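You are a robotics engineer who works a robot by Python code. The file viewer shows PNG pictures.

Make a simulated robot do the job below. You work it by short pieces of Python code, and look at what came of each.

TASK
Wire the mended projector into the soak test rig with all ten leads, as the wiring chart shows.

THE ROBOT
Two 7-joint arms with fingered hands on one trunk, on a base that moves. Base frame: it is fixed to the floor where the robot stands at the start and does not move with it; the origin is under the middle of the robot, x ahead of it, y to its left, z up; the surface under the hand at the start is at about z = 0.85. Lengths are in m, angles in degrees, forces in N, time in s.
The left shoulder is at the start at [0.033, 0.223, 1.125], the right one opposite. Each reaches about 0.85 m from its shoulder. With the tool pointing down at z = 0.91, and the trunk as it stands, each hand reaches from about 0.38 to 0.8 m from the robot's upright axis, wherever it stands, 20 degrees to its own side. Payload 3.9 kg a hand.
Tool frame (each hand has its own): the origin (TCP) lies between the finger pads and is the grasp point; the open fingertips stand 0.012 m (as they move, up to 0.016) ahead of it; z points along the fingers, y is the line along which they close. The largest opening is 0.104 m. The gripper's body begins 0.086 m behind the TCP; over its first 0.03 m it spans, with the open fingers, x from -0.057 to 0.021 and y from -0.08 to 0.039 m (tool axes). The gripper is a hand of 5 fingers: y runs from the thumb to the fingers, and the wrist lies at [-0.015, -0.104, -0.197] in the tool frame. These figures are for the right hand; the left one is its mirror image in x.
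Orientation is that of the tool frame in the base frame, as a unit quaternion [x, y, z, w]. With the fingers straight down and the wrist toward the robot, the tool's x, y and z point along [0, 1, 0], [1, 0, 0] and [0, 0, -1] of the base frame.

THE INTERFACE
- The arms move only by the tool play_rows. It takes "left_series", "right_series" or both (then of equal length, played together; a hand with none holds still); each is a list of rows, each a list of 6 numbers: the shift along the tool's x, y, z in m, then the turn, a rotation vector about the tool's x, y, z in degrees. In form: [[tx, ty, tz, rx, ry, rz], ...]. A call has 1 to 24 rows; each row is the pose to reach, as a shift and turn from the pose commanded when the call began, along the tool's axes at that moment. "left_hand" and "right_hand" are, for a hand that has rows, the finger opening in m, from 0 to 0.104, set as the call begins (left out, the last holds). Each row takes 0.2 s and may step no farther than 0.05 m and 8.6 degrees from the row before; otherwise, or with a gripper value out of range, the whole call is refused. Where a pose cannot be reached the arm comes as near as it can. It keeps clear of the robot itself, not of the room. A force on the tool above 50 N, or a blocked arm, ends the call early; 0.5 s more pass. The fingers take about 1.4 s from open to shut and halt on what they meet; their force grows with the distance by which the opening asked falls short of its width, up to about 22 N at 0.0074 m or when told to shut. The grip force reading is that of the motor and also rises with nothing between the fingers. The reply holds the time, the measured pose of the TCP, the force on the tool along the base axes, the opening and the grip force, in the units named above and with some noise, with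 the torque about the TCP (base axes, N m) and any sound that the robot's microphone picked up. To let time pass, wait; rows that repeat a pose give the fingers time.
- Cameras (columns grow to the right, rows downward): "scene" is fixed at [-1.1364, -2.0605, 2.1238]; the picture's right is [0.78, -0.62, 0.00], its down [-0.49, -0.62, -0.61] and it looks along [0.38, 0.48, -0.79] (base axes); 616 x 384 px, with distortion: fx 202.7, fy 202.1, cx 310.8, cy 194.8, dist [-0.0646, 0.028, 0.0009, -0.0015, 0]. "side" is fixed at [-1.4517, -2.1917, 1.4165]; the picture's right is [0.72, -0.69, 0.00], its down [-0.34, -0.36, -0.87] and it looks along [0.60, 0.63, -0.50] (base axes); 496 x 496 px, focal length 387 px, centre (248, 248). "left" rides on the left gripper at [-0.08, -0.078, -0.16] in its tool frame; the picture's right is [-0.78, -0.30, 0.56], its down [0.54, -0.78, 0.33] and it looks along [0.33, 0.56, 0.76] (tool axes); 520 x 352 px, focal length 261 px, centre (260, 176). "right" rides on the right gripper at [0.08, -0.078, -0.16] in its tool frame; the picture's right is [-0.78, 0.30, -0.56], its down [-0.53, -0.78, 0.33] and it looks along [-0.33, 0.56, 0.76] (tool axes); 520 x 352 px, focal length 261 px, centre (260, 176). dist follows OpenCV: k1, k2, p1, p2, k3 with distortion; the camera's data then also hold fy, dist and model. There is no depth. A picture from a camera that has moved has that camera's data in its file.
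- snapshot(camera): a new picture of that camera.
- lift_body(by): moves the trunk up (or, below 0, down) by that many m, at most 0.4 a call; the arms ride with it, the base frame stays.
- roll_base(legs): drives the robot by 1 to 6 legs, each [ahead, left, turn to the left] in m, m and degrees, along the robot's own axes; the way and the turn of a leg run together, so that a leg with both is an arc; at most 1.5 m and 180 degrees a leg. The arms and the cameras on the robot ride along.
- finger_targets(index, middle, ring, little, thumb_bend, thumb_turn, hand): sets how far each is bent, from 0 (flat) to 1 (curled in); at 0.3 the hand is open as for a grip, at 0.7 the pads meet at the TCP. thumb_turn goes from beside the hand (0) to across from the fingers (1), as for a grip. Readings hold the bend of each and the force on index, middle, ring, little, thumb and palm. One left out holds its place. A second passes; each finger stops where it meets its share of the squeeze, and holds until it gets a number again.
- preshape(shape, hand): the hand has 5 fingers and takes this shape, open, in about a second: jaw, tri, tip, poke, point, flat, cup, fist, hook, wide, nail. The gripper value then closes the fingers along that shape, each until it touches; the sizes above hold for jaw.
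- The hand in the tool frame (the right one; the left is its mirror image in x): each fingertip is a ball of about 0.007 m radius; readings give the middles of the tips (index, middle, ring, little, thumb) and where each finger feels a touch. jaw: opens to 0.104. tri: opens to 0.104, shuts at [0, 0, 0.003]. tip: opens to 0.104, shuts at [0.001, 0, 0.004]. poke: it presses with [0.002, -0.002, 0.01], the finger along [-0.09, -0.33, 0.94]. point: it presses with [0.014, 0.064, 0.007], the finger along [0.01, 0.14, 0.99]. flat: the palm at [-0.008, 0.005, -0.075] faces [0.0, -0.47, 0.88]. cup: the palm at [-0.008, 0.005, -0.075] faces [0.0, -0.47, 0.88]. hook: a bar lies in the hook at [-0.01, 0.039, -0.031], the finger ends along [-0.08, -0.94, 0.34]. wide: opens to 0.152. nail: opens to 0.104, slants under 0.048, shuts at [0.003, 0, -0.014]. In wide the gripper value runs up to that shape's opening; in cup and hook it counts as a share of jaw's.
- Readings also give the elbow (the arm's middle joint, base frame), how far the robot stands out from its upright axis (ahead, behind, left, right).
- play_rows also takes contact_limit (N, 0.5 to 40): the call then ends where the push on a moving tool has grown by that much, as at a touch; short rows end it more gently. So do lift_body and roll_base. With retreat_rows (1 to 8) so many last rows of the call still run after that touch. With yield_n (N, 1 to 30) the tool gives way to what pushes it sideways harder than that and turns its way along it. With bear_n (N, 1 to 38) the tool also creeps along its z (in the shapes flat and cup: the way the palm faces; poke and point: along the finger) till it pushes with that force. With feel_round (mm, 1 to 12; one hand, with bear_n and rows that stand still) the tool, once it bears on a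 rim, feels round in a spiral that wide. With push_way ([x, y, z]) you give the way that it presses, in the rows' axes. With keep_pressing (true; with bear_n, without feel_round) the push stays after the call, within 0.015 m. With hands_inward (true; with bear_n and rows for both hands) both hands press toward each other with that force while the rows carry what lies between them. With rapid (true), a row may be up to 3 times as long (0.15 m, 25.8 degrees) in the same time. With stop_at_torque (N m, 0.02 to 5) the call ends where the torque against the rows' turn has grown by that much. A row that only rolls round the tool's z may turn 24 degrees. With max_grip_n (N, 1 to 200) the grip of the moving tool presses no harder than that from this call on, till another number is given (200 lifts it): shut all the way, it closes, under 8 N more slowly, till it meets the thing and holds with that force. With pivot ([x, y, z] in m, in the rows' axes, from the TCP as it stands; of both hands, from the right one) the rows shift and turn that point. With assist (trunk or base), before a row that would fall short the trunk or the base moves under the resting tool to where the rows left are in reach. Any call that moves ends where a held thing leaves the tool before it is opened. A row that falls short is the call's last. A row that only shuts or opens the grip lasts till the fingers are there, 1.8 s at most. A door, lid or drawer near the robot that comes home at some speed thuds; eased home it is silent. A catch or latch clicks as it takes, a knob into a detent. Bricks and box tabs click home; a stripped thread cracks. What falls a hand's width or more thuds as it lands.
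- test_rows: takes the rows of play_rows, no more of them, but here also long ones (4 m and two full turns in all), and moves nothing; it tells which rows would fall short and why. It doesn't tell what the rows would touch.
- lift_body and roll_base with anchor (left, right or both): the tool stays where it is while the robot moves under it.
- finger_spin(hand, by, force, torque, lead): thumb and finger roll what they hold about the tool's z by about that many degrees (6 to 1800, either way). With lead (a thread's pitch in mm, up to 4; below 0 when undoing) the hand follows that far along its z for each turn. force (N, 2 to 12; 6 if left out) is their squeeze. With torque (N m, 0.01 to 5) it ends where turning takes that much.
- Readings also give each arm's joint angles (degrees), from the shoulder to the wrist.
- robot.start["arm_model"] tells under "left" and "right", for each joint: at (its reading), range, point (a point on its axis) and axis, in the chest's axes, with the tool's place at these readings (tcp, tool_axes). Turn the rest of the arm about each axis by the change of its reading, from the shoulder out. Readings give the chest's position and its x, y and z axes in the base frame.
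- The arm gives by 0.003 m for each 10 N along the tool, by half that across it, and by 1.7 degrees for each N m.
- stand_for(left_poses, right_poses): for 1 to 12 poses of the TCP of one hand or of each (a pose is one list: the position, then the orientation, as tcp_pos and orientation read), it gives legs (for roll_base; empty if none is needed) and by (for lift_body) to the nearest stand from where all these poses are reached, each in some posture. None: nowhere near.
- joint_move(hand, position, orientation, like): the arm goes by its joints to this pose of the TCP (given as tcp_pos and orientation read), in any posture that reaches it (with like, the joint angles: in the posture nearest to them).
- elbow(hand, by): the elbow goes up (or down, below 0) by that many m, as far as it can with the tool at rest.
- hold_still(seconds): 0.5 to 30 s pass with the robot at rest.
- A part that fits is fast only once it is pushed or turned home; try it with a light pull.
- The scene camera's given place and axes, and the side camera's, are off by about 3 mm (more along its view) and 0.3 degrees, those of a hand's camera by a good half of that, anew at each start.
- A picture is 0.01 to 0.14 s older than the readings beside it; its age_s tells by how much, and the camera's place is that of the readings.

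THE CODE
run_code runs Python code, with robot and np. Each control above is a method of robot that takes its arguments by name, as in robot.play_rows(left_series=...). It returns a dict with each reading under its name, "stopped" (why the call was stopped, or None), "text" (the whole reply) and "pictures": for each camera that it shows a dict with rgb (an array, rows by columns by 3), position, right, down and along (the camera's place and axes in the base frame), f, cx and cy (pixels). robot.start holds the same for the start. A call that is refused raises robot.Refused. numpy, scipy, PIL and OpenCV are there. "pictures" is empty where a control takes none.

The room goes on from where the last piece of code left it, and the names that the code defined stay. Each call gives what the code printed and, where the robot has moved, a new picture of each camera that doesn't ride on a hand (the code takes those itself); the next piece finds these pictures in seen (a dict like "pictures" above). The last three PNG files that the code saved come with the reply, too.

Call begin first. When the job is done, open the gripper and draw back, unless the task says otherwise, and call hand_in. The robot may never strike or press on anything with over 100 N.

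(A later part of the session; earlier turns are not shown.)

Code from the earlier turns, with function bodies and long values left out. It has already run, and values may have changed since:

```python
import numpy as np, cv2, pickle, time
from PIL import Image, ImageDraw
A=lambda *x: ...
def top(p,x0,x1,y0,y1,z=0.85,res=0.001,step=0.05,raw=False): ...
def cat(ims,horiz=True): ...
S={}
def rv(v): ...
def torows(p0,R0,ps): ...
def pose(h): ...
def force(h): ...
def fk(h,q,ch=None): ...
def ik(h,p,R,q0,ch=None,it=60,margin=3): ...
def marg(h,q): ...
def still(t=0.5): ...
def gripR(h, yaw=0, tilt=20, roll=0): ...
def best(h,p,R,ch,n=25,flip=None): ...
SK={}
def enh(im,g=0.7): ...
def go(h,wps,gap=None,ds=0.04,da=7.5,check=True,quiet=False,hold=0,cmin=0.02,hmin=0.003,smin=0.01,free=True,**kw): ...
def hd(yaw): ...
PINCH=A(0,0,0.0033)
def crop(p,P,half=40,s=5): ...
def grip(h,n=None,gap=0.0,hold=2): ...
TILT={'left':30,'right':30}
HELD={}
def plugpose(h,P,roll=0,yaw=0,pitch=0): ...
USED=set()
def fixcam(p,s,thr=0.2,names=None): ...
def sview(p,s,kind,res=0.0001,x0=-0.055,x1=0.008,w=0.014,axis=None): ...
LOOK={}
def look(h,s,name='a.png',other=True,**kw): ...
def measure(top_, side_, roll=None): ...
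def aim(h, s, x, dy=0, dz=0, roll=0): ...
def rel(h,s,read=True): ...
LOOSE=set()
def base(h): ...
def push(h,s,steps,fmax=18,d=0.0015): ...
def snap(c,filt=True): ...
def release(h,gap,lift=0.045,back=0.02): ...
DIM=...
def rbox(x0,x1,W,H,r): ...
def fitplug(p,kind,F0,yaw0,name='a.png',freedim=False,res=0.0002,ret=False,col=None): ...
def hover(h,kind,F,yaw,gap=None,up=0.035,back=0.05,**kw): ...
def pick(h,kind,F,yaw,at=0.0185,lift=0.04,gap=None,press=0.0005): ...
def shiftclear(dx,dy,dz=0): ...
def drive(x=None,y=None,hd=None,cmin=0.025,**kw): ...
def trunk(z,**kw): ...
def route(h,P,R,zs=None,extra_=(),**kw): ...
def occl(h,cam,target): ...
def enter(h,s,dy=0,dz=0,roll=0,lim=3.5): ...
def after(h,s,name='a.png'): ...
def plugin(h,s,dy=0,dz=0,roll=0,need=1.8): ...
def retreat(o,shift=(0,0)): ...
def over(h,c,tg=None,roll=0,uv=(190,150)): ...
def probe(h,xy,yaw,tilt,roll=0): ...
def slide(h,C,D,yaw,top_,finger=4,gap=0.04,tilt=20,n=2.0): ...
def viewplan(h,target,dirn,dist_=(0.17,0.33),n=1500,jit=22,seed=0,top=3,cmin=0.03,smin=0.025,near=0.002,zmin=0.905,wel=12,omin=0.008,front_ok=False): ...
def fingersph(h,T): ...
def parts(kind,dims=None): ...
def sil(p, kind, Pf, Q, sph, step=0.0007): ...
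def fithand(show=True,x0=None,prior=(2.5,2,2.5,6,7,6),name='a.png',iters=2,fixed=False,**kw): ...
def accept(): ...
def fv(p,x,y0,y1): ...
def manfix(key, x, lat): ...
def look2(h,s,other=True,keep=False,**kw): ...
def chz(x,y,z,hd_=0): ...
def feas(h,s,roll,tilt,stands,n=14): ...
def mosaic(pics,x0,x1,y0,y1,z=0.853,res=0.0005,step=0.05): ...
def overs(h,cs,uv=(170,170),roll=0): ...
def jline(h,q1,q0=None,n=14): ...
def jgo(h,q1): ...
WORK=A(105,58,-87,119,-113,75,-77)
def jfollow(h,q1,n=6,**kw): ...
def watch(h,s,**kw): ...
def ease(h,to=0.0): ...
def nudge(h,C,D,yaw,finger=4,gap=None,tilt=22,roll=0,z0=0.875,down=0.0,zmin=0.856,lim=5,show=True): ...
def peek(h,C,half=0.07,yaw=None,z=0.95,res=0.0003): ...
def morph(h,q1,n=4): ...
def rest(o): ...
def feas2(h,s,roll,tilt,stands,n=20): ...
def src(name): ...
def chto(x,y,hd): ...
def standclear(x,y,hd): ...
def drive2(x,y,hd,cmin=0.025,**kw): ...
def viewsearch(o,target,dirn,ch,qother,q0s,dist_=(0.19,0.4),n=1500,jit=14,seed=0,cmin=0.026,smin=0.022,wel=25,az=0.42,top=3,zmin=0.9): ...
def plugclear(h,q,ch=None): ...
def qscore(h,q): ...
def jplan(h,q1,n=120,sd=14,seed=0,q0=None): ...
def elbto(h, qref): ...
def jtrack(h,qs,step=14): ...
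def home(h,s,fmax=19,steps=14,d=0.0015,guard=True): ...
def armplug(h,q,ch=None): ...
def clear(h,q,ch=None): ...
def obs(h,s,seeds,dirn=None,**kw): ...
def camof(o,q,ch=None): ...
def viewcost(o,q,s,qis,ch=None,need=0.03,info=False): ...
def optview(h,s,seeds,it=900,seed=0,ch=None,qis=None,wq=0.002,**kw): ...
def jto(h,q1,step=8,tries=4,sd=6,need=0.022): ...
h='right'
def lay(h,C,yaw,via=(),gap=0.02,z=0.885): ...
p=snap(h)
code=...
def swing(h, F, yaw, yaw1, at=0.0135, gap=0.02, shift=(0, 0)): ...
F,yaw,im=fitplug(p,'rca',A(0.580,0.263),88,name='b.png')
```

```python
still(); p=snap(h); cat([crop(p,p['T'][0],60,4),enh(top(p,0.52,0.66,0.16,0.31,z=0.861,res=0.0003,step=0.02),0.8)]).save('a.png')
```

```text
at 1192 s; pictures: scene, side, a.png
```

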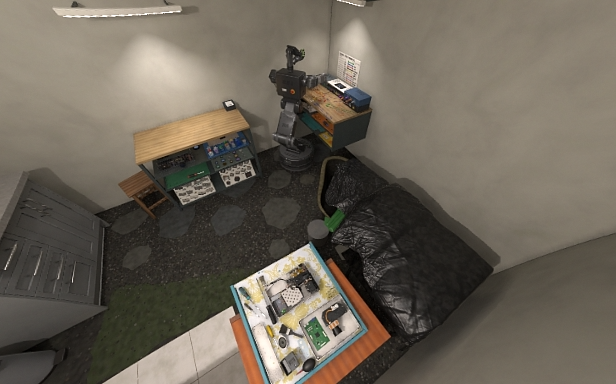

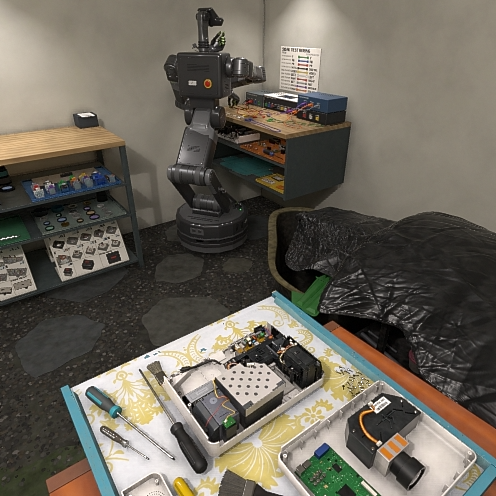

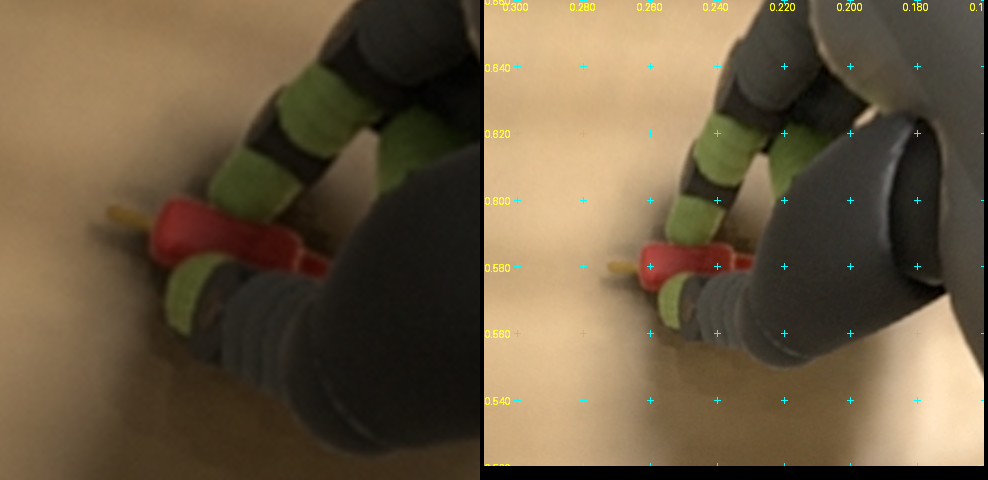

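```python
code='''
def swing2(h,J,yaw,yaw1,at=0.0135,gap=0.02,shift=(0,0),**kw):
    w=[]
    for t in np.linspace(0,1,6)[1:]:
        y=yaw+(yaw1-yaw)*t; R=gripR(h,y,TILT[h]); G=A(J[0],J[1],0)+A(shift[0],shift[1],0)*t+hd(y)*(0.0345-at)-R@PINCH; G[2]=0.8675; w.append((G,R))
    go(h,w,ds=0.006,da=5,contact_limit=4,quiet=True,**kw); go(h,(G-A(0,0,0.008),R),ds=0.001,contact_limit=2,check=False,quiet=True); c0=snap(h)
    grip(h,None,gap=gap,hold=2); HELD.pop(h,None); P=base(h)[0]; still(); c1=snap(h)
    go(h,[(P+A(0,0,0.018),R),(P+A(0,0,0.04)-hd(yaw1)*0.03,R)],ds=0.008,quiet=True,**kw); still(); c2=snap(h)
    return cat([crop(c0,c0['T'][0],50,4),crop(c1,c1['T'][0],50,4),enh(top(c2,G[0]-0.06,G[0]+0.06,G[1]-0.07,G[1]+0.07,z=0.856,res=0.0003,step=0.02),0.8)])
def swing(h,F,yaw,yaw1,at=0.0135,gap=0.02,**kw):
    J=A(F[0],F[1],0)-hd(yaw)*0.0345; pick(h,'rca',F,yaw,at=at,gap=gap,press=0.0003,lift=0.005); return swing2(h,J,yaw,yaw1,at,gap,**kw)
'''
open('lib52.py','w').write(code); exec(compile(code,'lib52.py','exec'))
im=swing2(h,A(F[0],F[1],0)-hd(yaw)*0.0345,yaw,38,shift=(0.004,-0.005),cmin=0.016); im.save('a.png')
```

```text
>> stopped in row 8 (right hand): the force on the tool changed by as much as was asked; the commanded pose now lies on the row's line, as far along as the tool got
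right tcp [0.5973 0.2374 0.8632] F [ 0.  -1.6  0.9] gap 0.0059 gf 10.1 ff [10.3, 0.0, 0.1, 0.0, 11.5, 0.0] elb [ 0.46 -0.04  1.1 ] q [74.6, -16.4, -94.8, 42.1, -140.0, 99.4, -23.2] stop: stopped in row 8 (right hand): the force on the tool changed by as much as was asked; the commanded pose now lies on the row's line, as far along as the tool got
right tcp [0.5971 0.2374 0.8631] F [ 0.4  0.1 -0.6] gap 0.019 gf 0.0 ff [0.1, 0.1, 0.0, 0.0, 0.0, 0.1] elb [ 0.46 -0.04  1.1 ] q [74.5, -16.1, -94.9, 42.8, -140.2, 99.5, -22.6] stop: None
at 1202 s; pictures: scene, side, a.png
```

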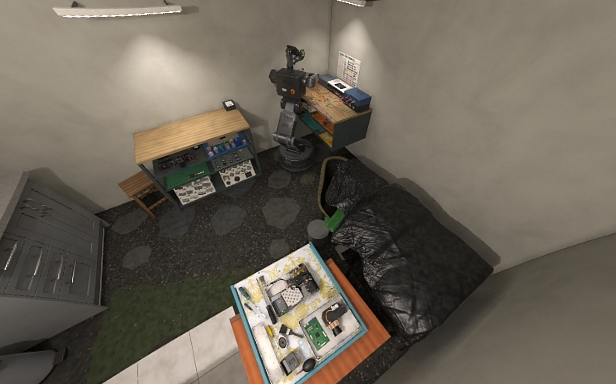

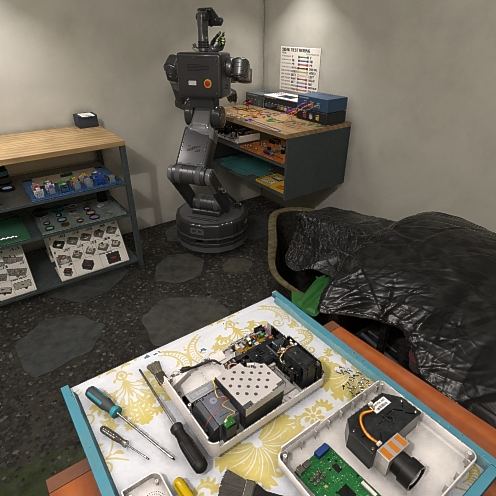

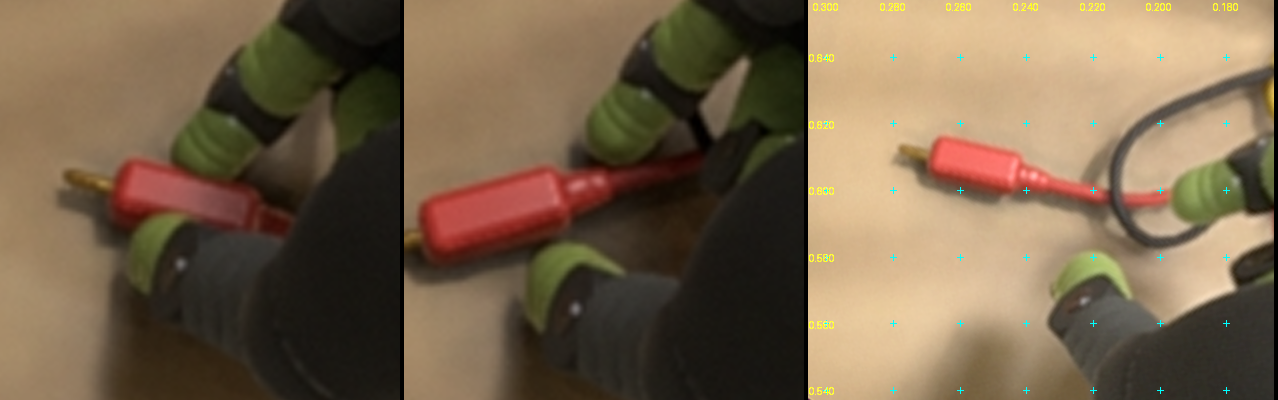

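```python
p=snap(h); F,yaw,im=fitplug(p,'rca',A(0.611,0.269),78,name=None); B2=(F.copy(),yaw)
G=A(F[0],F[1],0.8625)-hd(yaw)*0.017
for st in [(0.17,-0.41,1.196,0),(0.24,-0.41,1.196,20),(0.28,-0.39,1.196,30),(0.22,-0.41,1.12,10)]:
    ch=chz(*st)
    for yw in (50,60,70,78):
        qs=best('left',G,gripR('left',yw,26),ch,8,1); qs=[q for q in qs if q[5]>0]
        print(st,yw,[(q.round(0).astype(int).tolist(),round(marg('left',q)),round(float(clear('left',q,ch)),3)) for q in qs[:1]])
```

```text
plug front [0.6104 0.2685 0.8563] yaw 76.2 score 191 []
(0.17, -0.41, 1.196, 0) 50 [([83, 64, -108, 68, -124, 86, -17], 29, 0.05)]
(0.17, -0.41, 1.196, 0) 60 [([72, 60, -89, 60, -128, 95, -17], 20, 0.05)]
(0.17, -0.41, 1.196, 0) 70 [([90, 51, -128, 49, -99, 87, -10], 19, 0.05)]
(0.17, -0.41, 1.196, 0) 78 [([87, 46, -131, 37, -91, 89, -10], 16, 0.05)]
(0.24, -0.41, 1.196, 20) 50 [([88, 42, -117, 65, -120, 83, -18], 30, 0.05)]
(0.24, -0.41, 1.196, 20) 60 [([90, 36, -124, 55, -109, 85, -14], 23, 0.05)]
(0.24, -0.41, 1.196, 20) 70 [([89, 30, -127, 43, -100, 87, -13], 20, 0.05)]
(0.24, -0.41, 1.196, 20) 78 [([85, 24, -124, 29, -97, 91, -15], 23, 0.05)]
(0.28, -0.39, 1.196, 30) 50 [([86, 34, -111, 67, -125, 87, -18], 28, 0.05)]
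(0.28, -0.39, 1.196, 30) 60 [([89, 28, -120, 58, -113, 87, -13], 27, 0.05)]
(0.28, -0.39, 1.196, 30) 70 [([89, 21, -126, 47, -102, 88, -11], 21, 0.05)]
(0.28, -0.39, 1.196, 30) 78 [([86, 16, -125, 35, -98, 92, -12], 22, 0.05)]
(0.22, -0.41, 1.12, 10) 50 [([109, 60, -127, 81, -117, 90, -17], 20, 0.05)]
(0.22, -0.41, 1.12, 10) 60 [([110, 54, -133, 74, -108, 91, -11], 14, 0.05)]
(0.22, -0.41, 1.12, 10) 70 [([108, 49, -133, 65, -100, 94, -7], 14, 0.05)]
(0.22, -0.41, 1.12, 10) 78 [([105, 47, -130, 58, -97, 98, -5], 17, 0.05)]
at 1202 s; pictures: none, as the robot has not moved
```

```python
P,R=base('right'); go('right',(P+A(0,-0.03,0.06),gripR('right',55,26)))
RREST=A([95,72,-84,115,-112,55,-75]); print(qscore('right',RREST),fk('right',RREST)[0])
jto('right',RREST,step=16)
drive2(0.16,-0.30,20); drive2(0.235,-0.40,20)
qh,e=ik('left',A(0.59,0.20,0.96),gripR('left',60,26),A([89,36,-122,60,-108,86,-14])); print(qh.round(0),e,qscore('left',qh))
jto('left',qh,step=14)
```

```text
right tcp [0.5734 0.1856 0.9626] F [-0.4 -0.2  0.3] gap 0.0203 gf 0.0 ff [0.0, 0.1, 0.0, 0.1, 0.0, 0.0] elb [ 0.55 -0.11  1.18] q [89.5, 3.4, -98.6, 86.1, -129.1, 105.1, -20.5] stop: None
0.16234016240119803 [ 0.717  -0.037   1.1075]
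  via [  92.   38.  -91.  101. -121.   80.  -48.] score 0.067 cap 0.045
right tcp [ 0.7157 -0.0401  1.1071] F [ 0.3  0.5 -0.2] gap 0.0203 gf 0.0 ff [0.0, 0.1, 0.0, 0.0, 0.1, 0.1] elb [ 0.55 -0.48  1.2 ] q [92.3, 72.2, -80.7, 115.6, -112.4, 56.0, -74.9] stop: None
   left clear 0.088 tcp [ 0.511 -0.127  1.365] elb [0.27 0.03 0.94]
   right clear 0.085 tcp [ 0.736 -0.365  1.109] elb [ 0.47 -0.75  1.2 ]
base [ 0.1588 -0.3077 20.05  ] None [0.553, 0.362, 0.339, 0.6]
   left clear 0.037 tcp [ 0.588 -0.22   1.366] elb [ 0.34 -0.06  0.94]
   right clear 0.084 tcp [ 0.813 -0.459  1.108] elb [ 0.54 -0.84  1.2 ]
base [ 0.234  -0.3956 20.05  ] None [0.553, 0.362, 0.339, 0.6]
[ 103.   41. -122.   77. -108.   99.   -7.] 3.468326928333404e-06 0.08030415154668158
  via [  70.   25.  -64.  104. -118.   67.  -23.] score 0.037 cap 0.037
left tcp [0.5905 0.199  0.9587] F [-0.2 -0.2  0.4] gap 0.0161 gf 0.1 ff [0.0, 0.0, 0.1, 0.1, 0.1, 0.0] elb [0.34 0.1  1.21] q [96.9, 42.7, -111.3, 76.6, -113.8, 104.5, -8.4] stop: None
at 1234 s; pictures: scene, side
```

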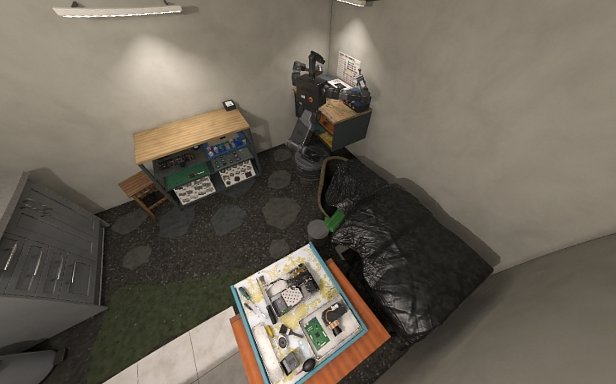

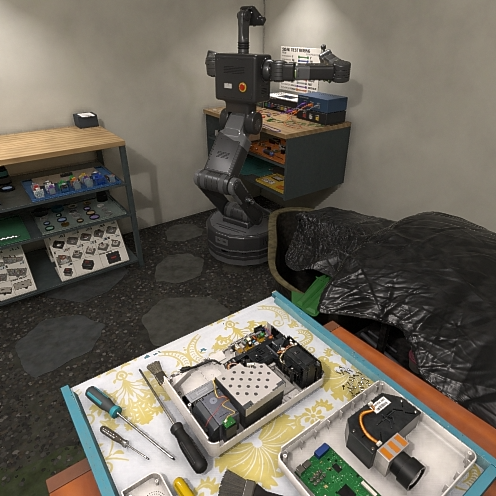

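```python
h='left'; TILT[h]=27; F,yaw=B2
go(h,(A(F[0],F[1],0.90)-hd(70)*0.05,gripR(h,70,27)),gap=0.02); still(); p=snap(h); F,yaw,im=fitplug(p,'rca',F,yaw)
enh(top(p,0.54,0.70,0.15,0.32,z=0.856,res=0.0003,step=0.02),0.8).save('b.png')
G=A(F[0],F[1],0.8625)-hd(yaw)*0.017; print(robot.test_rows(left_series=torows(*base(h),[(G,gripR(h,yaw,27))]))['text'][:100])
```

```text
left tcp [0.5938 0.2204 0.9006] F [0.7 0.9 0.6] gap 0.019 gf 0.1 ff [0.1, 0.0, 0.0, 0.1, 0.1, 0.1] elb [0.37 0.08 1.17] q [88.7, 36.5, -111.0, 60.6, -112.5, 100.8, -4.8] stop: None
  plug front [0.6103 0.2674 0.8563] yaw 75.0 score 177 []
every row is in reach
left fingertips at the last pose, as now bent (base frame): [[0.617, 0.182, 0.
at 1235 s; pictures: scene, side, a.png, b.png
```

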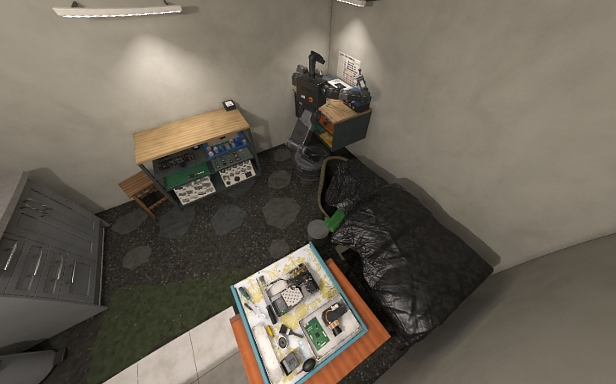

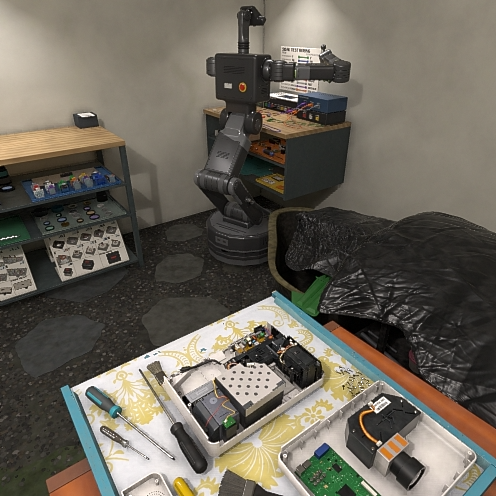

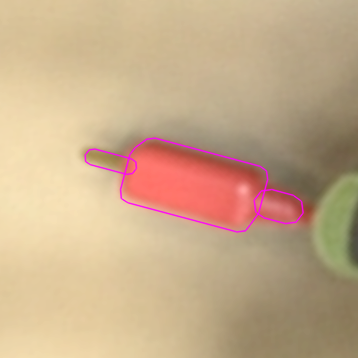

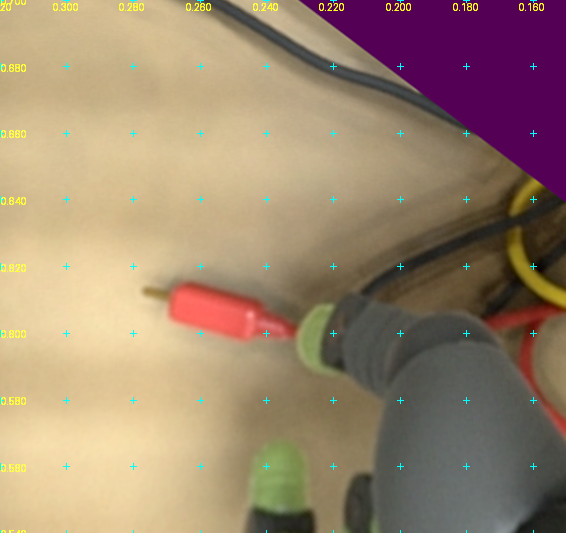

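```python
im=pick(h,'rca',F,yaw,at=0.0165,gap=0.02,press=0.0005,lift=0.045); im.save('b.png')
s='P_PR'; LOOK.clear()
r=go(h,[(A(0.61,0.19,0.925),gripR(h,45,27)),(A(0.64,0.09,0.925),gripR(h,15,27))],ds=0.012,da=5,contact_limit=3); still(); print(force(h))
p=snap(h); Image.fromarray(p['rgb']).resize((1040,704),Image.LANCZOS).save('a.png')
```

```text
>> stopped in row 10 (left hand): the force on the tool changed by as much as was asked; the commanded pose now lies on the row's line, as far along as the tool got
left tcp [0.6057 0.2504 0.8629] F [-0.6  0.5  0.1] gap 0.0191 gf 0.0 ff [0.0, 0.0, 0.0, 0.0, 0.7, 0.0] elb [0.4  0.05 1.14] q [82.0, 27.8, -110.3, 37.5, -111.4, 94.9, -11.9] stop: stopped in row 10 (left hand): the force on the tool changed by as much as was asked; the commanded pose now lies on the row's line, as far along as the tool got
left tcp [0.6056 0.2505 0.8628] F [ 0.3  0.7 -0.1] gap 0.0095 gf 3.1 ff [2.5, 0.0, 0.0, 0.1, 3.1, 0.0] elb [0.4  0.05 1.14] q [82.0, 27.8, -110.3, 37.5, -111.4, 94.9, -11.9] stop: None
left tcp [0.6056 0.2504 0.8627] F [ 0.8 -0.4 -0.3] gap 0.0086 gf 9.8 ff [9.3, 0.1, 0.1, 0.0, 9.2, 0.0] elb [0.4  0.05 1.14] q [82.0, 27.8, -110.3, 37.5, -111.4, 94.9, -11.9] stop: None
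left tcp [0.6036 0.249  0.9063] F [ 0.3 -0.9  0.4] gap 0.0086 gf 9.9 ff [9.0, 0.1, 0.0, 0.1, 9.4, 0.0] elb [0.39 0.06 1.17] q [87.0, 30.7, -110.4, 44.0, -111.5, 99.9, -10.7] stop: None
left tcp [0.6398 0.0908 0.9249] F [0.5 0.8 0.1] gap 0.0076 gf 9.6 ff [8.9, 0.1, 0.0, 0.0, 8.7, 0.1] elb [0.33 0.11 1.21] q [96.7, 45.6, -115.5, 101.9, -132.2, 87.2, -20.6] stop: None
[-0.2479 -0.4342  0.4   ]
at 1254 s; pictures: scene, side, b.png, a.png
```

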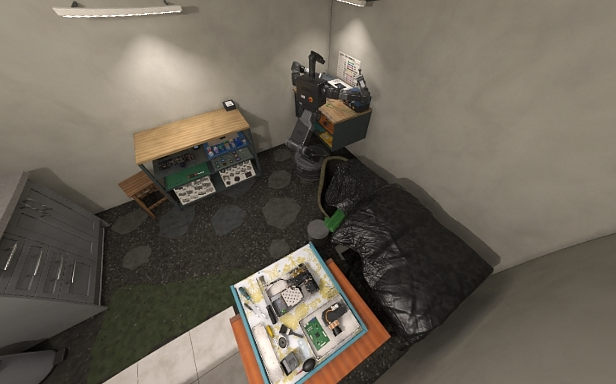

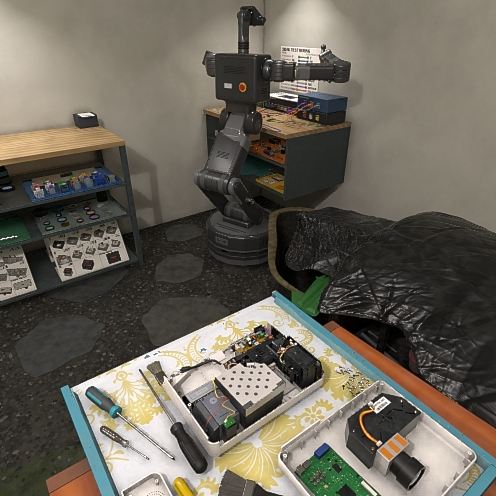

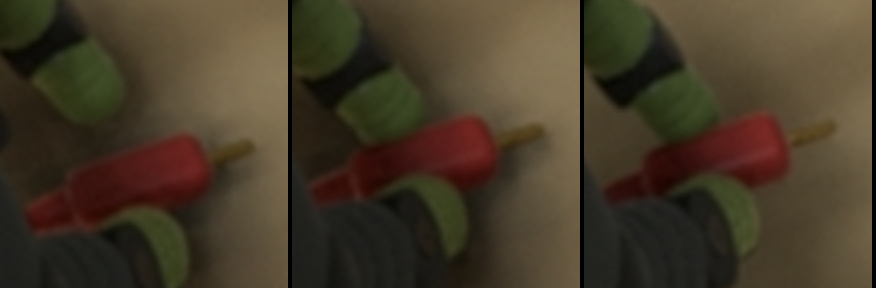

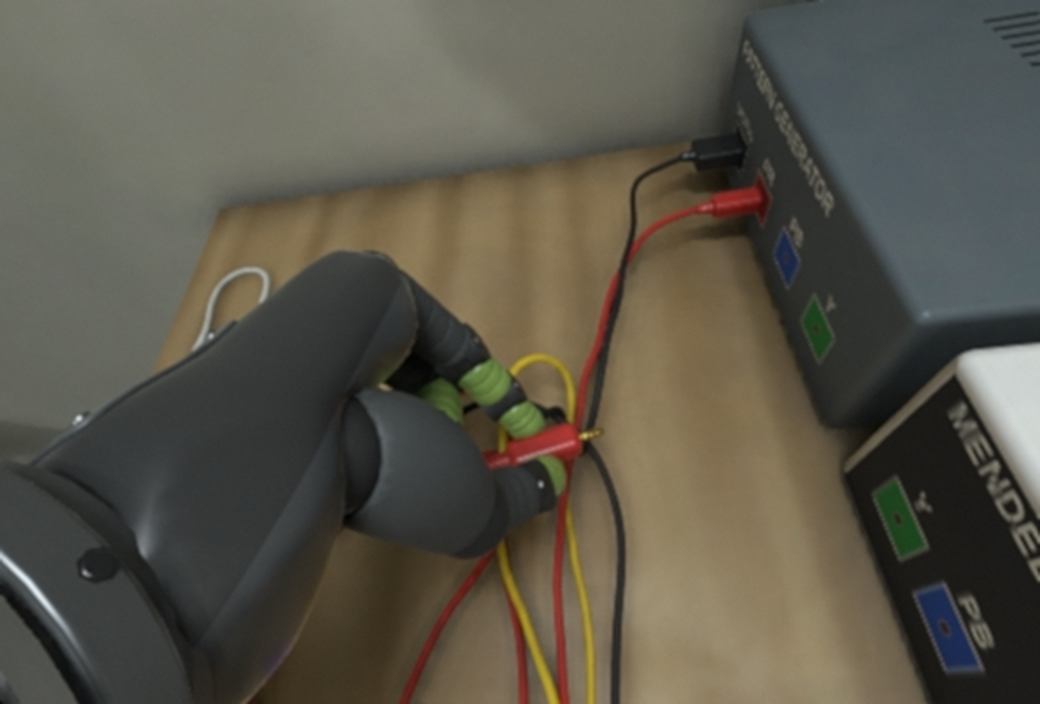

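```python
r=go(h,[(A(0.69,0.02,0.915),gripR(h,0,27)),plugpose(h,SK[s]+A(-0.025,0,0.002))],ds=0.012,da=5,contact_limit=3); still(); print(force(h))
qv=optview(h,s,[A(S['right_joint angles']),A(WORK),A([95,50,-100,120,-130,60,-120])],it=750)
```

```text
left tcp [ 0.7219 -0.011   0.8914] F [ 0.1 -0.1 -0.2] gap 0.0079 gf 9.5 ff [10.1, 0.1, 0.0, 0.0, 9.5, 0.0] elb [0.4  0.06 1.19] q [91.4, 29.5, -114.7, 92.0, -135.2, 80.3, -24.4] stop: None
[-0.2358  0.2728  0.5   ]
   cost 9.70 pen 0.00 D 0.39 el 34 az 18 uv [41. 82.] cl [0.084 0.06  0.132 0.034 0.217] q [  84.   40. -102.  121. -117.   49.  -24.] cam [ 0.664 -0.322  1.102]
   cost 9.70 pen 0.00 D 0.39 el 36 az 21 uv [38. 56.] cl [0.063 0.047 0.125 0.03  0.223] q [  93.   38. -111.  119. -120.   49.  -37.] cam [ 0.652 -0.304  1.108]
   cost 8.63 pen 0.00 D 0.31 el 28 az 22 uv [146.  54.] cl [0.058 0.049 0.033 0.108 0.147] q [  88.   25. -100.   88. -154.   31. -157.] cam [ 0.659 -0.266  1.032]
at 1262 s; pictures: scene, side
```

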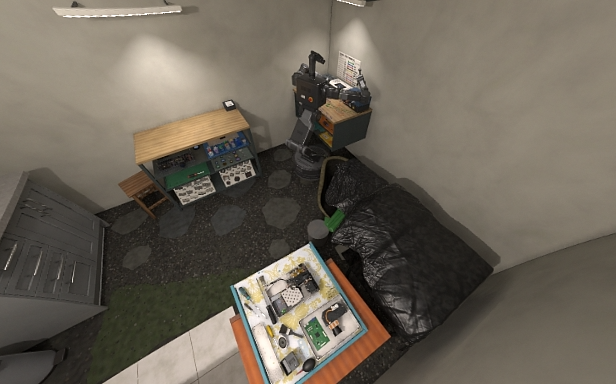

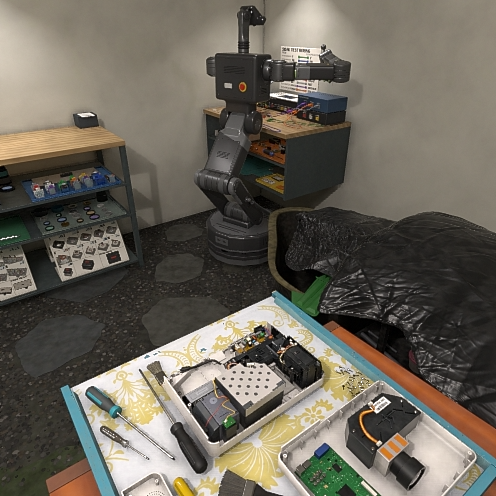

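```python
qL=A(S['left_joint angles'])
for st in [(0.15,-0.25,1.196,0),(0.17,-0.27,1.196,12)]:
    ch=chz(*st); qis=[ik('left',*plugpose(h,SK[s]+A(dx,0,0)),qL,ch)[0] for dx in (-0.025,0.012)]
    print(st,qis[0].round(0),marg('left',qis[0]),'%.3f'%clear('left',qis[0],ch))
    optview(h,s,[A([88,25,-100,88,-150,35,-150]),A([70,50,-80,120,-120,50,-60]),A([45,20,-40,95,-130,25,100])],it=750,ch=ch,qis=qis,wq=0.0005)
```

```text
(0.15, -0.25, 1.196, 0) [  90.   29. -112.   90. -129.   93.  -13.] 22.452420659579985 0.073
   cost 9.26 pen 0.79 D 0.32 el 35 az 27 uv [56. 56.] cl [0.031 0.03  0.061 0.089 0.183] q [  84.   20.  -92.   72. -126.   25. -161.] cam [ 0.644 -0.246  1.068]
   cost 7.18 pen 0.18 D 0.28 el 25 az 23 uv [55. 61.] cl [0.073 0.057 0.033 0.031 0.117] q [ 60.  19. -76.  91. -83.  40. -35.] cam [ 0.663 -0.245  1.002]
   cost 7.23 pen 0.00 D 0.32 el 18 az 22 uv [40. 54.] cl [0.03  0.084 0.038 0.162 0.097] q [ 46.   7. -32.  75. -84.  34.  60.] cam [ 0.65  -0.294  0.982]
(0.17, -0.27, 1.196, 12) [  89.   18. -111.   83. -130.   89.  -18.] 25.820392898125874 0.073
   cost 7.47 pen 0.00 D 0.27 el 33 az 23 uv [54. 55.] cl [0.047 0.035 0.036 0.094 0.15 ] q [  83.   27.  -94.   75. -143.   18. -158.] cam [ 0.674 -0.221  1.035]
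   cost 7.09 pen 0.00 D 0.28 el 26 az 14 uv [59. 58.] cl [0.043 0.057 0.03  0.031 0.121] q [ 53.  32. -66.  98. -81.  47. -43.] cam [ 0.701 -0.256  1.006]
   cost 7.17 pen 0.01 D 0.29 el 26 az 23 uv [47. 61.] cl [0.03  0.062 0.032 0.121 0.123] q [  49.   19.  -40.   82. -127.   27.  131.] cam [ 0.661 -0.248  1.008]
at 1262 s; pictures: none, as the robot has not moved
```

```python
qv=optview(h,s,[qv],it=900,seed=3); jto('right',qv,step=12)
SK0={k:v.copy() for k,v in SK.items()}
look2(h,s,prior=(3,2,3,3,25,8))
```

```text
cost 7.58 pen 0.00 D 0.27 el 35 az 21 uv [60. 51.] cl [0.058 0.038 0.034 0.097 0.156] q [  85.   19.  -96.   77. -154.   31. -142.] cam [ 0.684 -0.218  1.041]
  via [  89.   45.  -85.   97. -137.   46. -101.] score 0.047 cap 0.037
right tcp [ 0.858  -0.1464  0.9823] F [-0.   0.8  0.2] gap 0.0203 gf 0.0 ff [0.1, 0.0, 0.0, 0.0, 0.0, 0.1] elb [ 0.65 -0.58  1.16] q [85.4, 19.1, -97.3, 77.6, -155.2, 31.3, -140.4] stop: None
  fix left [-0.6  0.7 -0.1] ['NET']
  fix right [-1.4  0.8 -1.6] ['PR', 'NET']
  fit [-0.2 -1.1 -0.2 -1.6 -6.6 -3.4] tip [-26.1  -1.4  -0.8] yaw -3.4 pitch -6.7 roll -1.7
at 1272 s; pictures: scene, side, a.png
```

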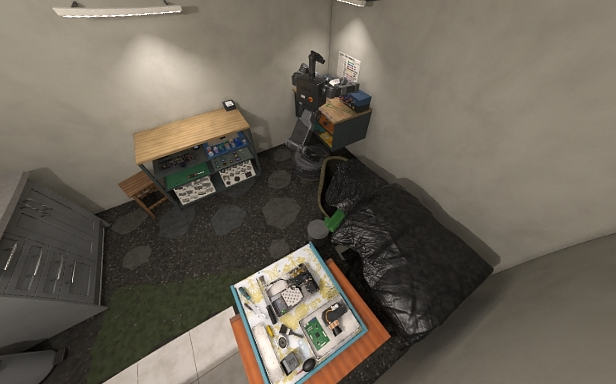

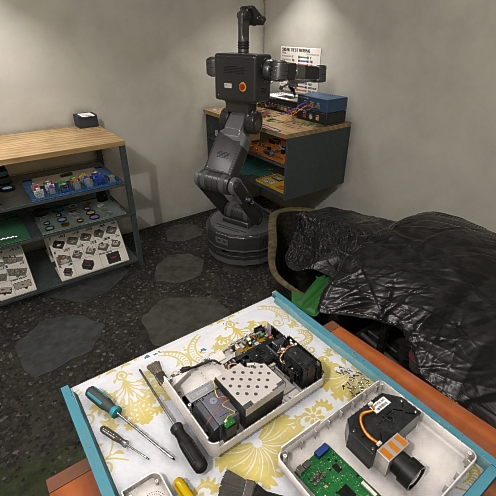

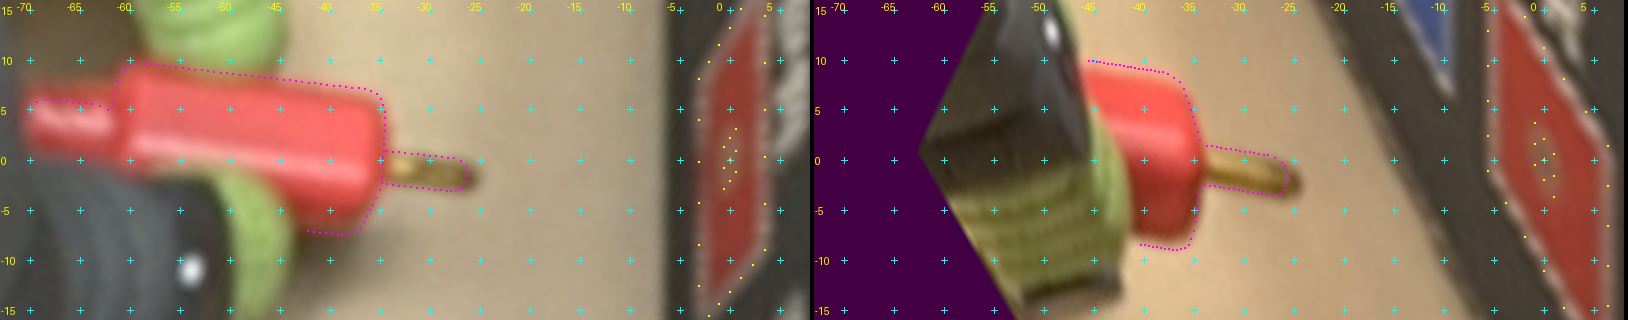

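```python
DIM['rca']=(0.0265,0.0112,0.0112,0.0103,0.0032,0.0032)
fithand(prior=(3,2,3,3,12,8),show=False); accept()
go(h,aim(h,s,-6),ds=0.004,da=3,contact_limit=3); look2(h,s,keep=True,prior=(2,1.5,2,3,7,5))
```

```text
fit [ 0.6 -0.7 -0.4 -0.7 -6.2 -4.8] tip [-25.2  -1.6  -0.9] yaw -4.9 pitch -6.3 roll -0.8
  in grip [28.1 -2.5 -8.8] off [-0.6  1.  -0.2]
left tcp [ 0.7401 -0.012   0.8882] F [0.3 1.6 0.8] gap 0.0093 gf 10.2 ff [9.7, 0.0, 0.1, 0.0, 9.3, 0.0] elb [0.41 0.04 1.18] q [89.4, 26.6, -114.6, 89.1, -139.3, 81.5, -15.5] stop: None
  no fix left
  fit [ 0.4  0.7 -1.5  0.  -1.  -0.8] tip [-5.6  0.2 -2. ] yaw -0.8 pitch -0.9 roll 0.1
at 1275 s; pictures: scene, side, a.png
```

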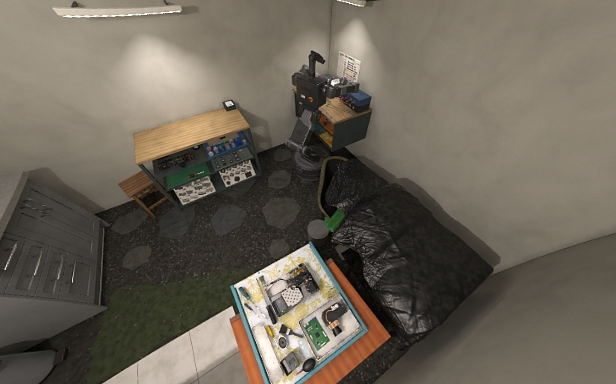

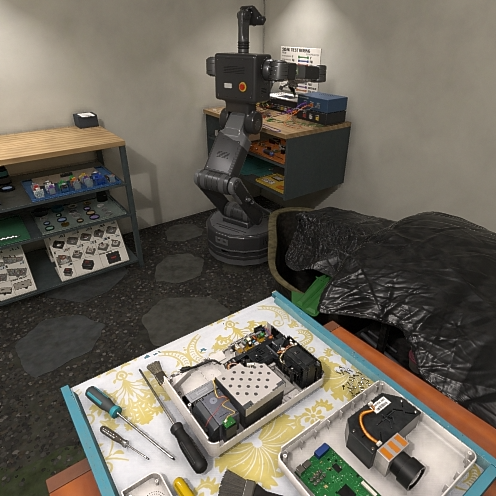

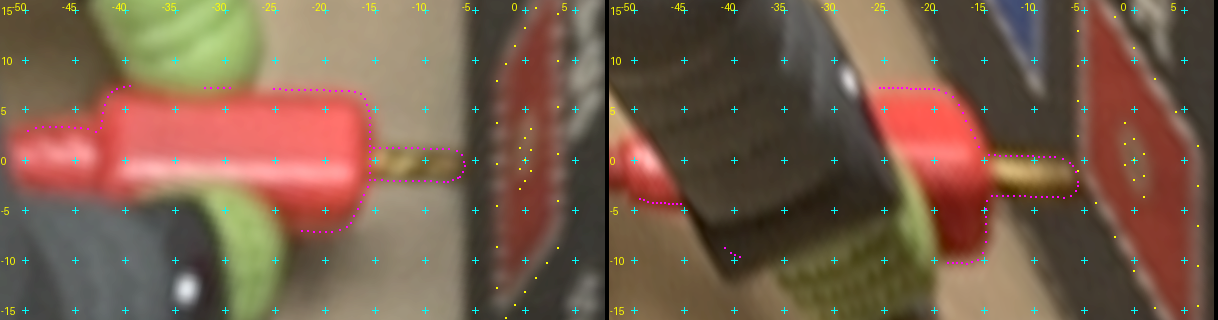

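```python
code='''
def start(h,s,dy=0,dz=0,roll=0):
    x=enter(h,s,dy,dz,roll,lim=3); home(h,s,fmax=5.5,steps=3,guard=False); look3(h,s)
def look3(h,s,name='a.png'):
    # same camera corrections as in the last look2
    o='left' if h=='right' else 'right'; b=snap(h); P,R=pose(h); off=LOOK.get('off',0)
    b['position']=b['position']+off; a=dict(LOOK['a'],rgb=snap(o)['rgb'])
    cat([sview(b,s,'top'),sview(a,s,'side')]).save(name)
def seat(h,s,dy=None,dz=3.3,fmax=22,roll=0):
    sg=1 if h=='left' else -1; dy=sg*1.0 if dy is None else dy
    ease(h); grip(h,None,gap=0.019,hold=2); LOOSE.discard(h); still(); P,R=base(h); Rr=rv([-sg*roll,0,0])
    Pn=SK[s]+A(-0.0435,0,0)+Rr@A(0,dy,dz)/1000-LOOK.get('off',0)-R@PINCH
    go(h,(Pn,R),ds=0.004,check=False,contact_limit=3,quiet=True); still(); look3(h,s,'b.png'); grip(h,22)
    got=home(h,s,guard=False,steps=14,fmax=fmax)
    if got:
        USED.add(s); home(h,s,guard=False,steps=3,fmax=15); look3(h,s,'c.png'); release(h,0.016,lift=0.04,back=0.02)
    else: print('NO SNAP')
    still(); look3(h,s); return got
'''
open('lib53.py','w').write(code); exec(compile(code,'lib53.py','exec'))
manfix('b',0.3,0.1); manfix('a',0.4,0.1); fithand(prior=(2,1.5,2,3,5,4),show=False); accept()
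go(h,aim(h,s,-4),ds=0.004,da=3,contact_limit=3); look2(h,s,keep=True,prior=(2,1.5,1.5,3,4,4))
```

```text
fit [ 0.4  0.8 -1.5  0.1 -0.8 -0.9] tip [-5.9  0.1 -2. ] yaw -1.0 pitch -0.7 roll 0.2
  in grip [ 28.3  -2.1 -10.6] off [-0.9  1.  -0.3]
left tcp [ 0.7424 -0.012   0.8916] F [-0.1 -0.1 -0.4] gap 0.0093 gf 10.0 ff [9.8, 0.0, 0.1, 0.0, 9.4, 0.1] elb [0.41 0.05 1.18] q [89.3, 26.2, -114.1, 88.6, -138.9, 81.9, -14.9] stop: None
  fix left [-0.8 -0.5 -0.4] ['PR']
  fit [-0.6 -0.7  1.8  1.6 -0.  -0.4] tip [-4.6 -2.4  1.8] yaw -0.4 pitch -0.2 roll 1.5
at 1277 s; pictures: scene, side, a.png
```

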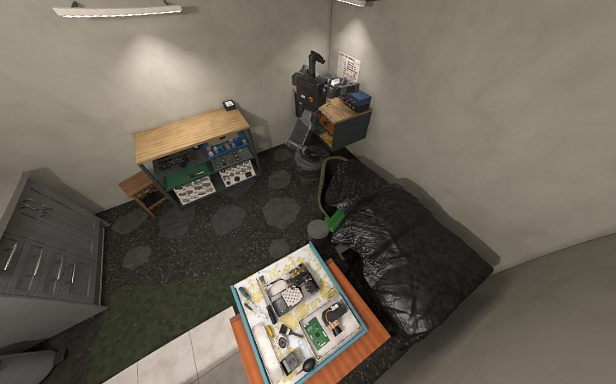

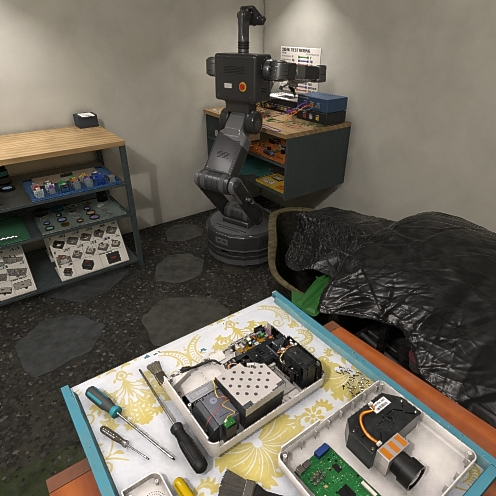

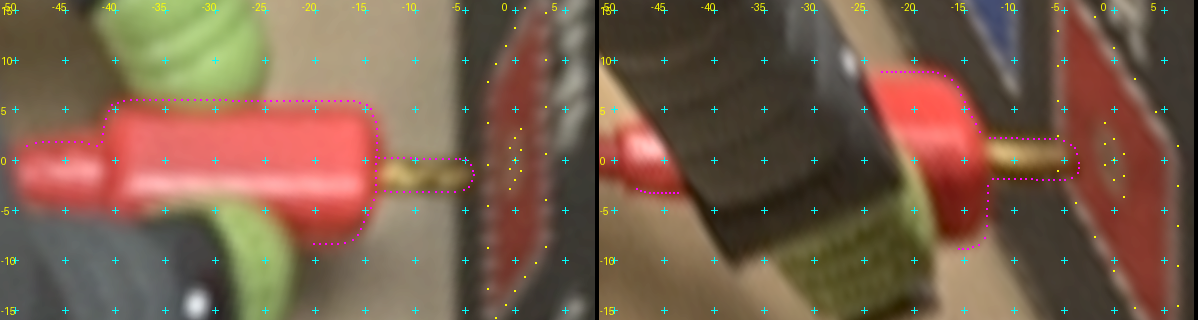

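```python
code='''
def zoom(name='a.png',fresh=False):
    h,s=LOOK['h'],LOOK['s']; o='left' if h=='right' else 'right'; ims=[]; P=SK[s]; res=0.00007; w=0.021; x0=-0.022; x1=0.012
    for key,kd in (('b','top'),('a','side')):
        p=LOOK[key]
        if fresh: p=dict(p,rgb=np.mean([snap(p['cam'])['rgb'] for i in range(3)],0).astype('u1'))
        im=sview(p,s,kd,res=res,x0=x0,x1=x1,w=w); d=ImageDraw.Draw(im); k=2 if kd=='top' else 1; c=p['position']
        W=P+A([[0,i*0.0132,j*0.0112] for i in(-1,1) for j in(-1,1)]+[[0,0,0]]); X=c+(W-c)*((P[k]-c[k])/(W[:,k]-c[k]))[:,None]-P
        for u,v in zip((X[:,0]-x0)/res,(w-X[:,3-k])/res): d.ellipse([u-3,v-3,u+3,v+3],outline=(255,255,0))
        ims.append(im)
    cat(ims).save(name)
'''
open('lib54.py','w').write(code); exec(compile(code,'lib54.py','exec'))
zoom(fresh=True)
```

```text
at 1277 s; pictures: a.png
```

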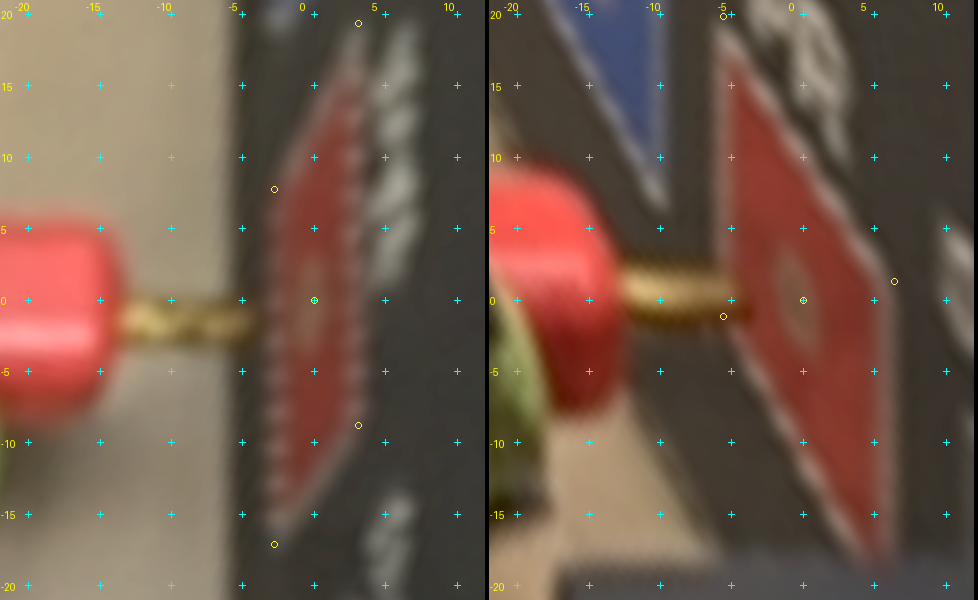

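```python
code='''
def solve2(top_,side_):
    # offsets of the pin against the socket as read in the top and side views -> (y,z) mm
    P=SK[LOOK['s']]; cb=LOOK['b']['position']-P; ca=LOOK['a']['position']-P
    return np.linalg.solve([[1,-cb[1]/cb[2]],[-ca[2]/ca[1],1]],[top_,side_])
def tweak(top_,side_,dx=0,g=1.0,show=True):
    h=LOOK['h']; y,z=solve2(top_,side_)*g; print('move',round(-y,2),round(-z,2)); P,R=base(h); d=A(dx,-y,-z)/1000
    go(h,(P+d,R),check=False,quiet=True,hold=1); still()
    b=dict(LOOK['b']); b['position']=b['position']+d; b['T']=(b['T'][0]+d,b['T'][1]); LOOK['b']=b
    if show: zoom(fresh=True)
def go_in(h,s,L=9.0,lim=3):
    # the pin is on the axis now: take that as the plug's place in the hand and go straight on
    P,R=base(h); t=P+LOOK['off']+LOOK['Roff']@R@HELD[h][0]-SK[s]; LOOK['off']=LOOK['off']-A(0,t[1],t[2])
    go(h,(P+A(L/1000-t[0],0,0),R),ds=0.001,contact_limit=lim,check=False,free=False,quiet=True); still()
    print('entered',rel(h,s),force(h).round(1)); home(h,s,fmax=5.5,steps=3,guard=False); look3(h,s)
'''
open('lib55.py','w').write(code); exec(compile(code,'lib55.py','exec'))
accept(); tweak(-1.5,0.1,g=0.85)
```

```text
in grip [27.9 -2.9 -8.8] off [-0.7 -0.6 -0.4]
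move 1.97 -1.57
at 1278 s; pictures: scene, side, a.png
```

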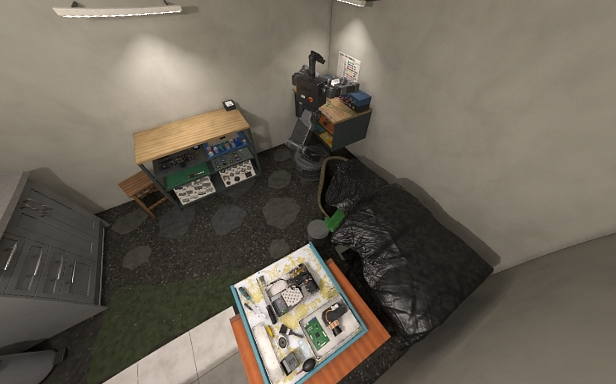

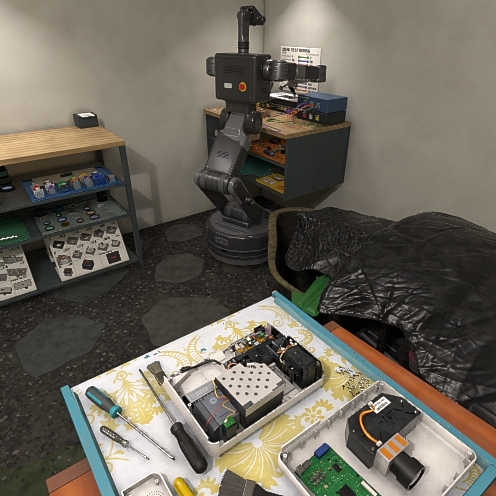

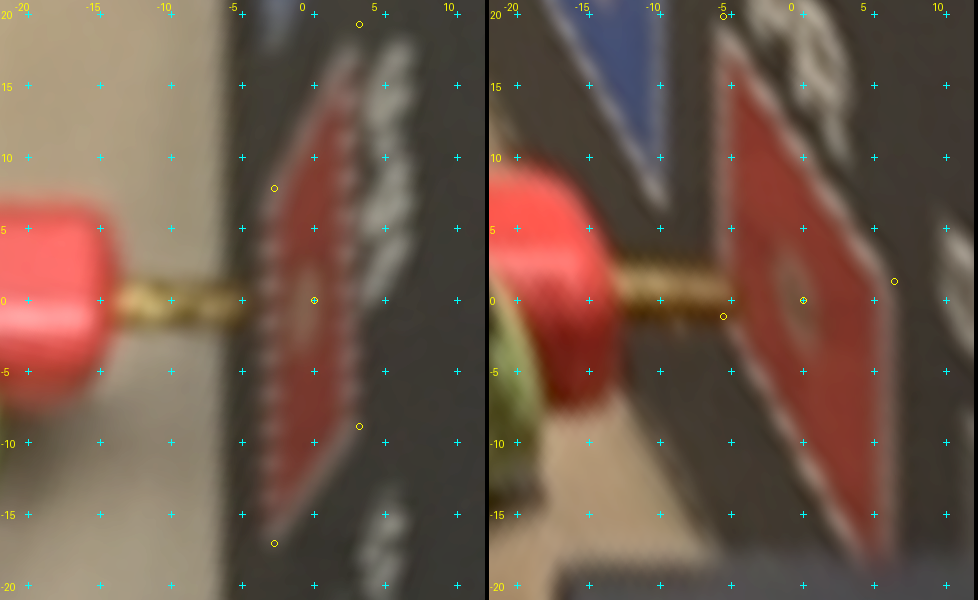

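```python
go_in(h,s)
```

```text
>> stopped in row 11 (left hand): the force on the tool changed by as much as was asked; the commanded pose now lies on the row's line, as far along as the tool got
left tcp [ 0.7482 -0.0097  0.8885] F [-0.9  1.8  0.4] gap 0.0077 gf 19.5 ff [16.7, 0.0, 0.0, 0.0, 15.1, 0.0] elb [0.42 0.04 1.18] q [89.0, 25.5, -114.0, 86.5, -138.8, 81.0, -15.7] stop: stopped in row 11 (left hand): the force on the tool changed by as much as was asked; the commanded pose now lies on the row's line, as far along as the tool got
entered [3.4 0.6 0.2] [-0.7  0.7  0.3]
0 read [ 4.2 -0.8  1. ] F [1.8 1.6 0.3] gf 22.2
1 read [ 3.9 -1.2  1. ] F [-0.5 -0.1  0.4] gf 14.7
2 read [ 5.1 -0.9  0.5] F [-1.3 -0.1  0.2] gf 21.6
at 1285 s; pictures: scene, side, a.png
```

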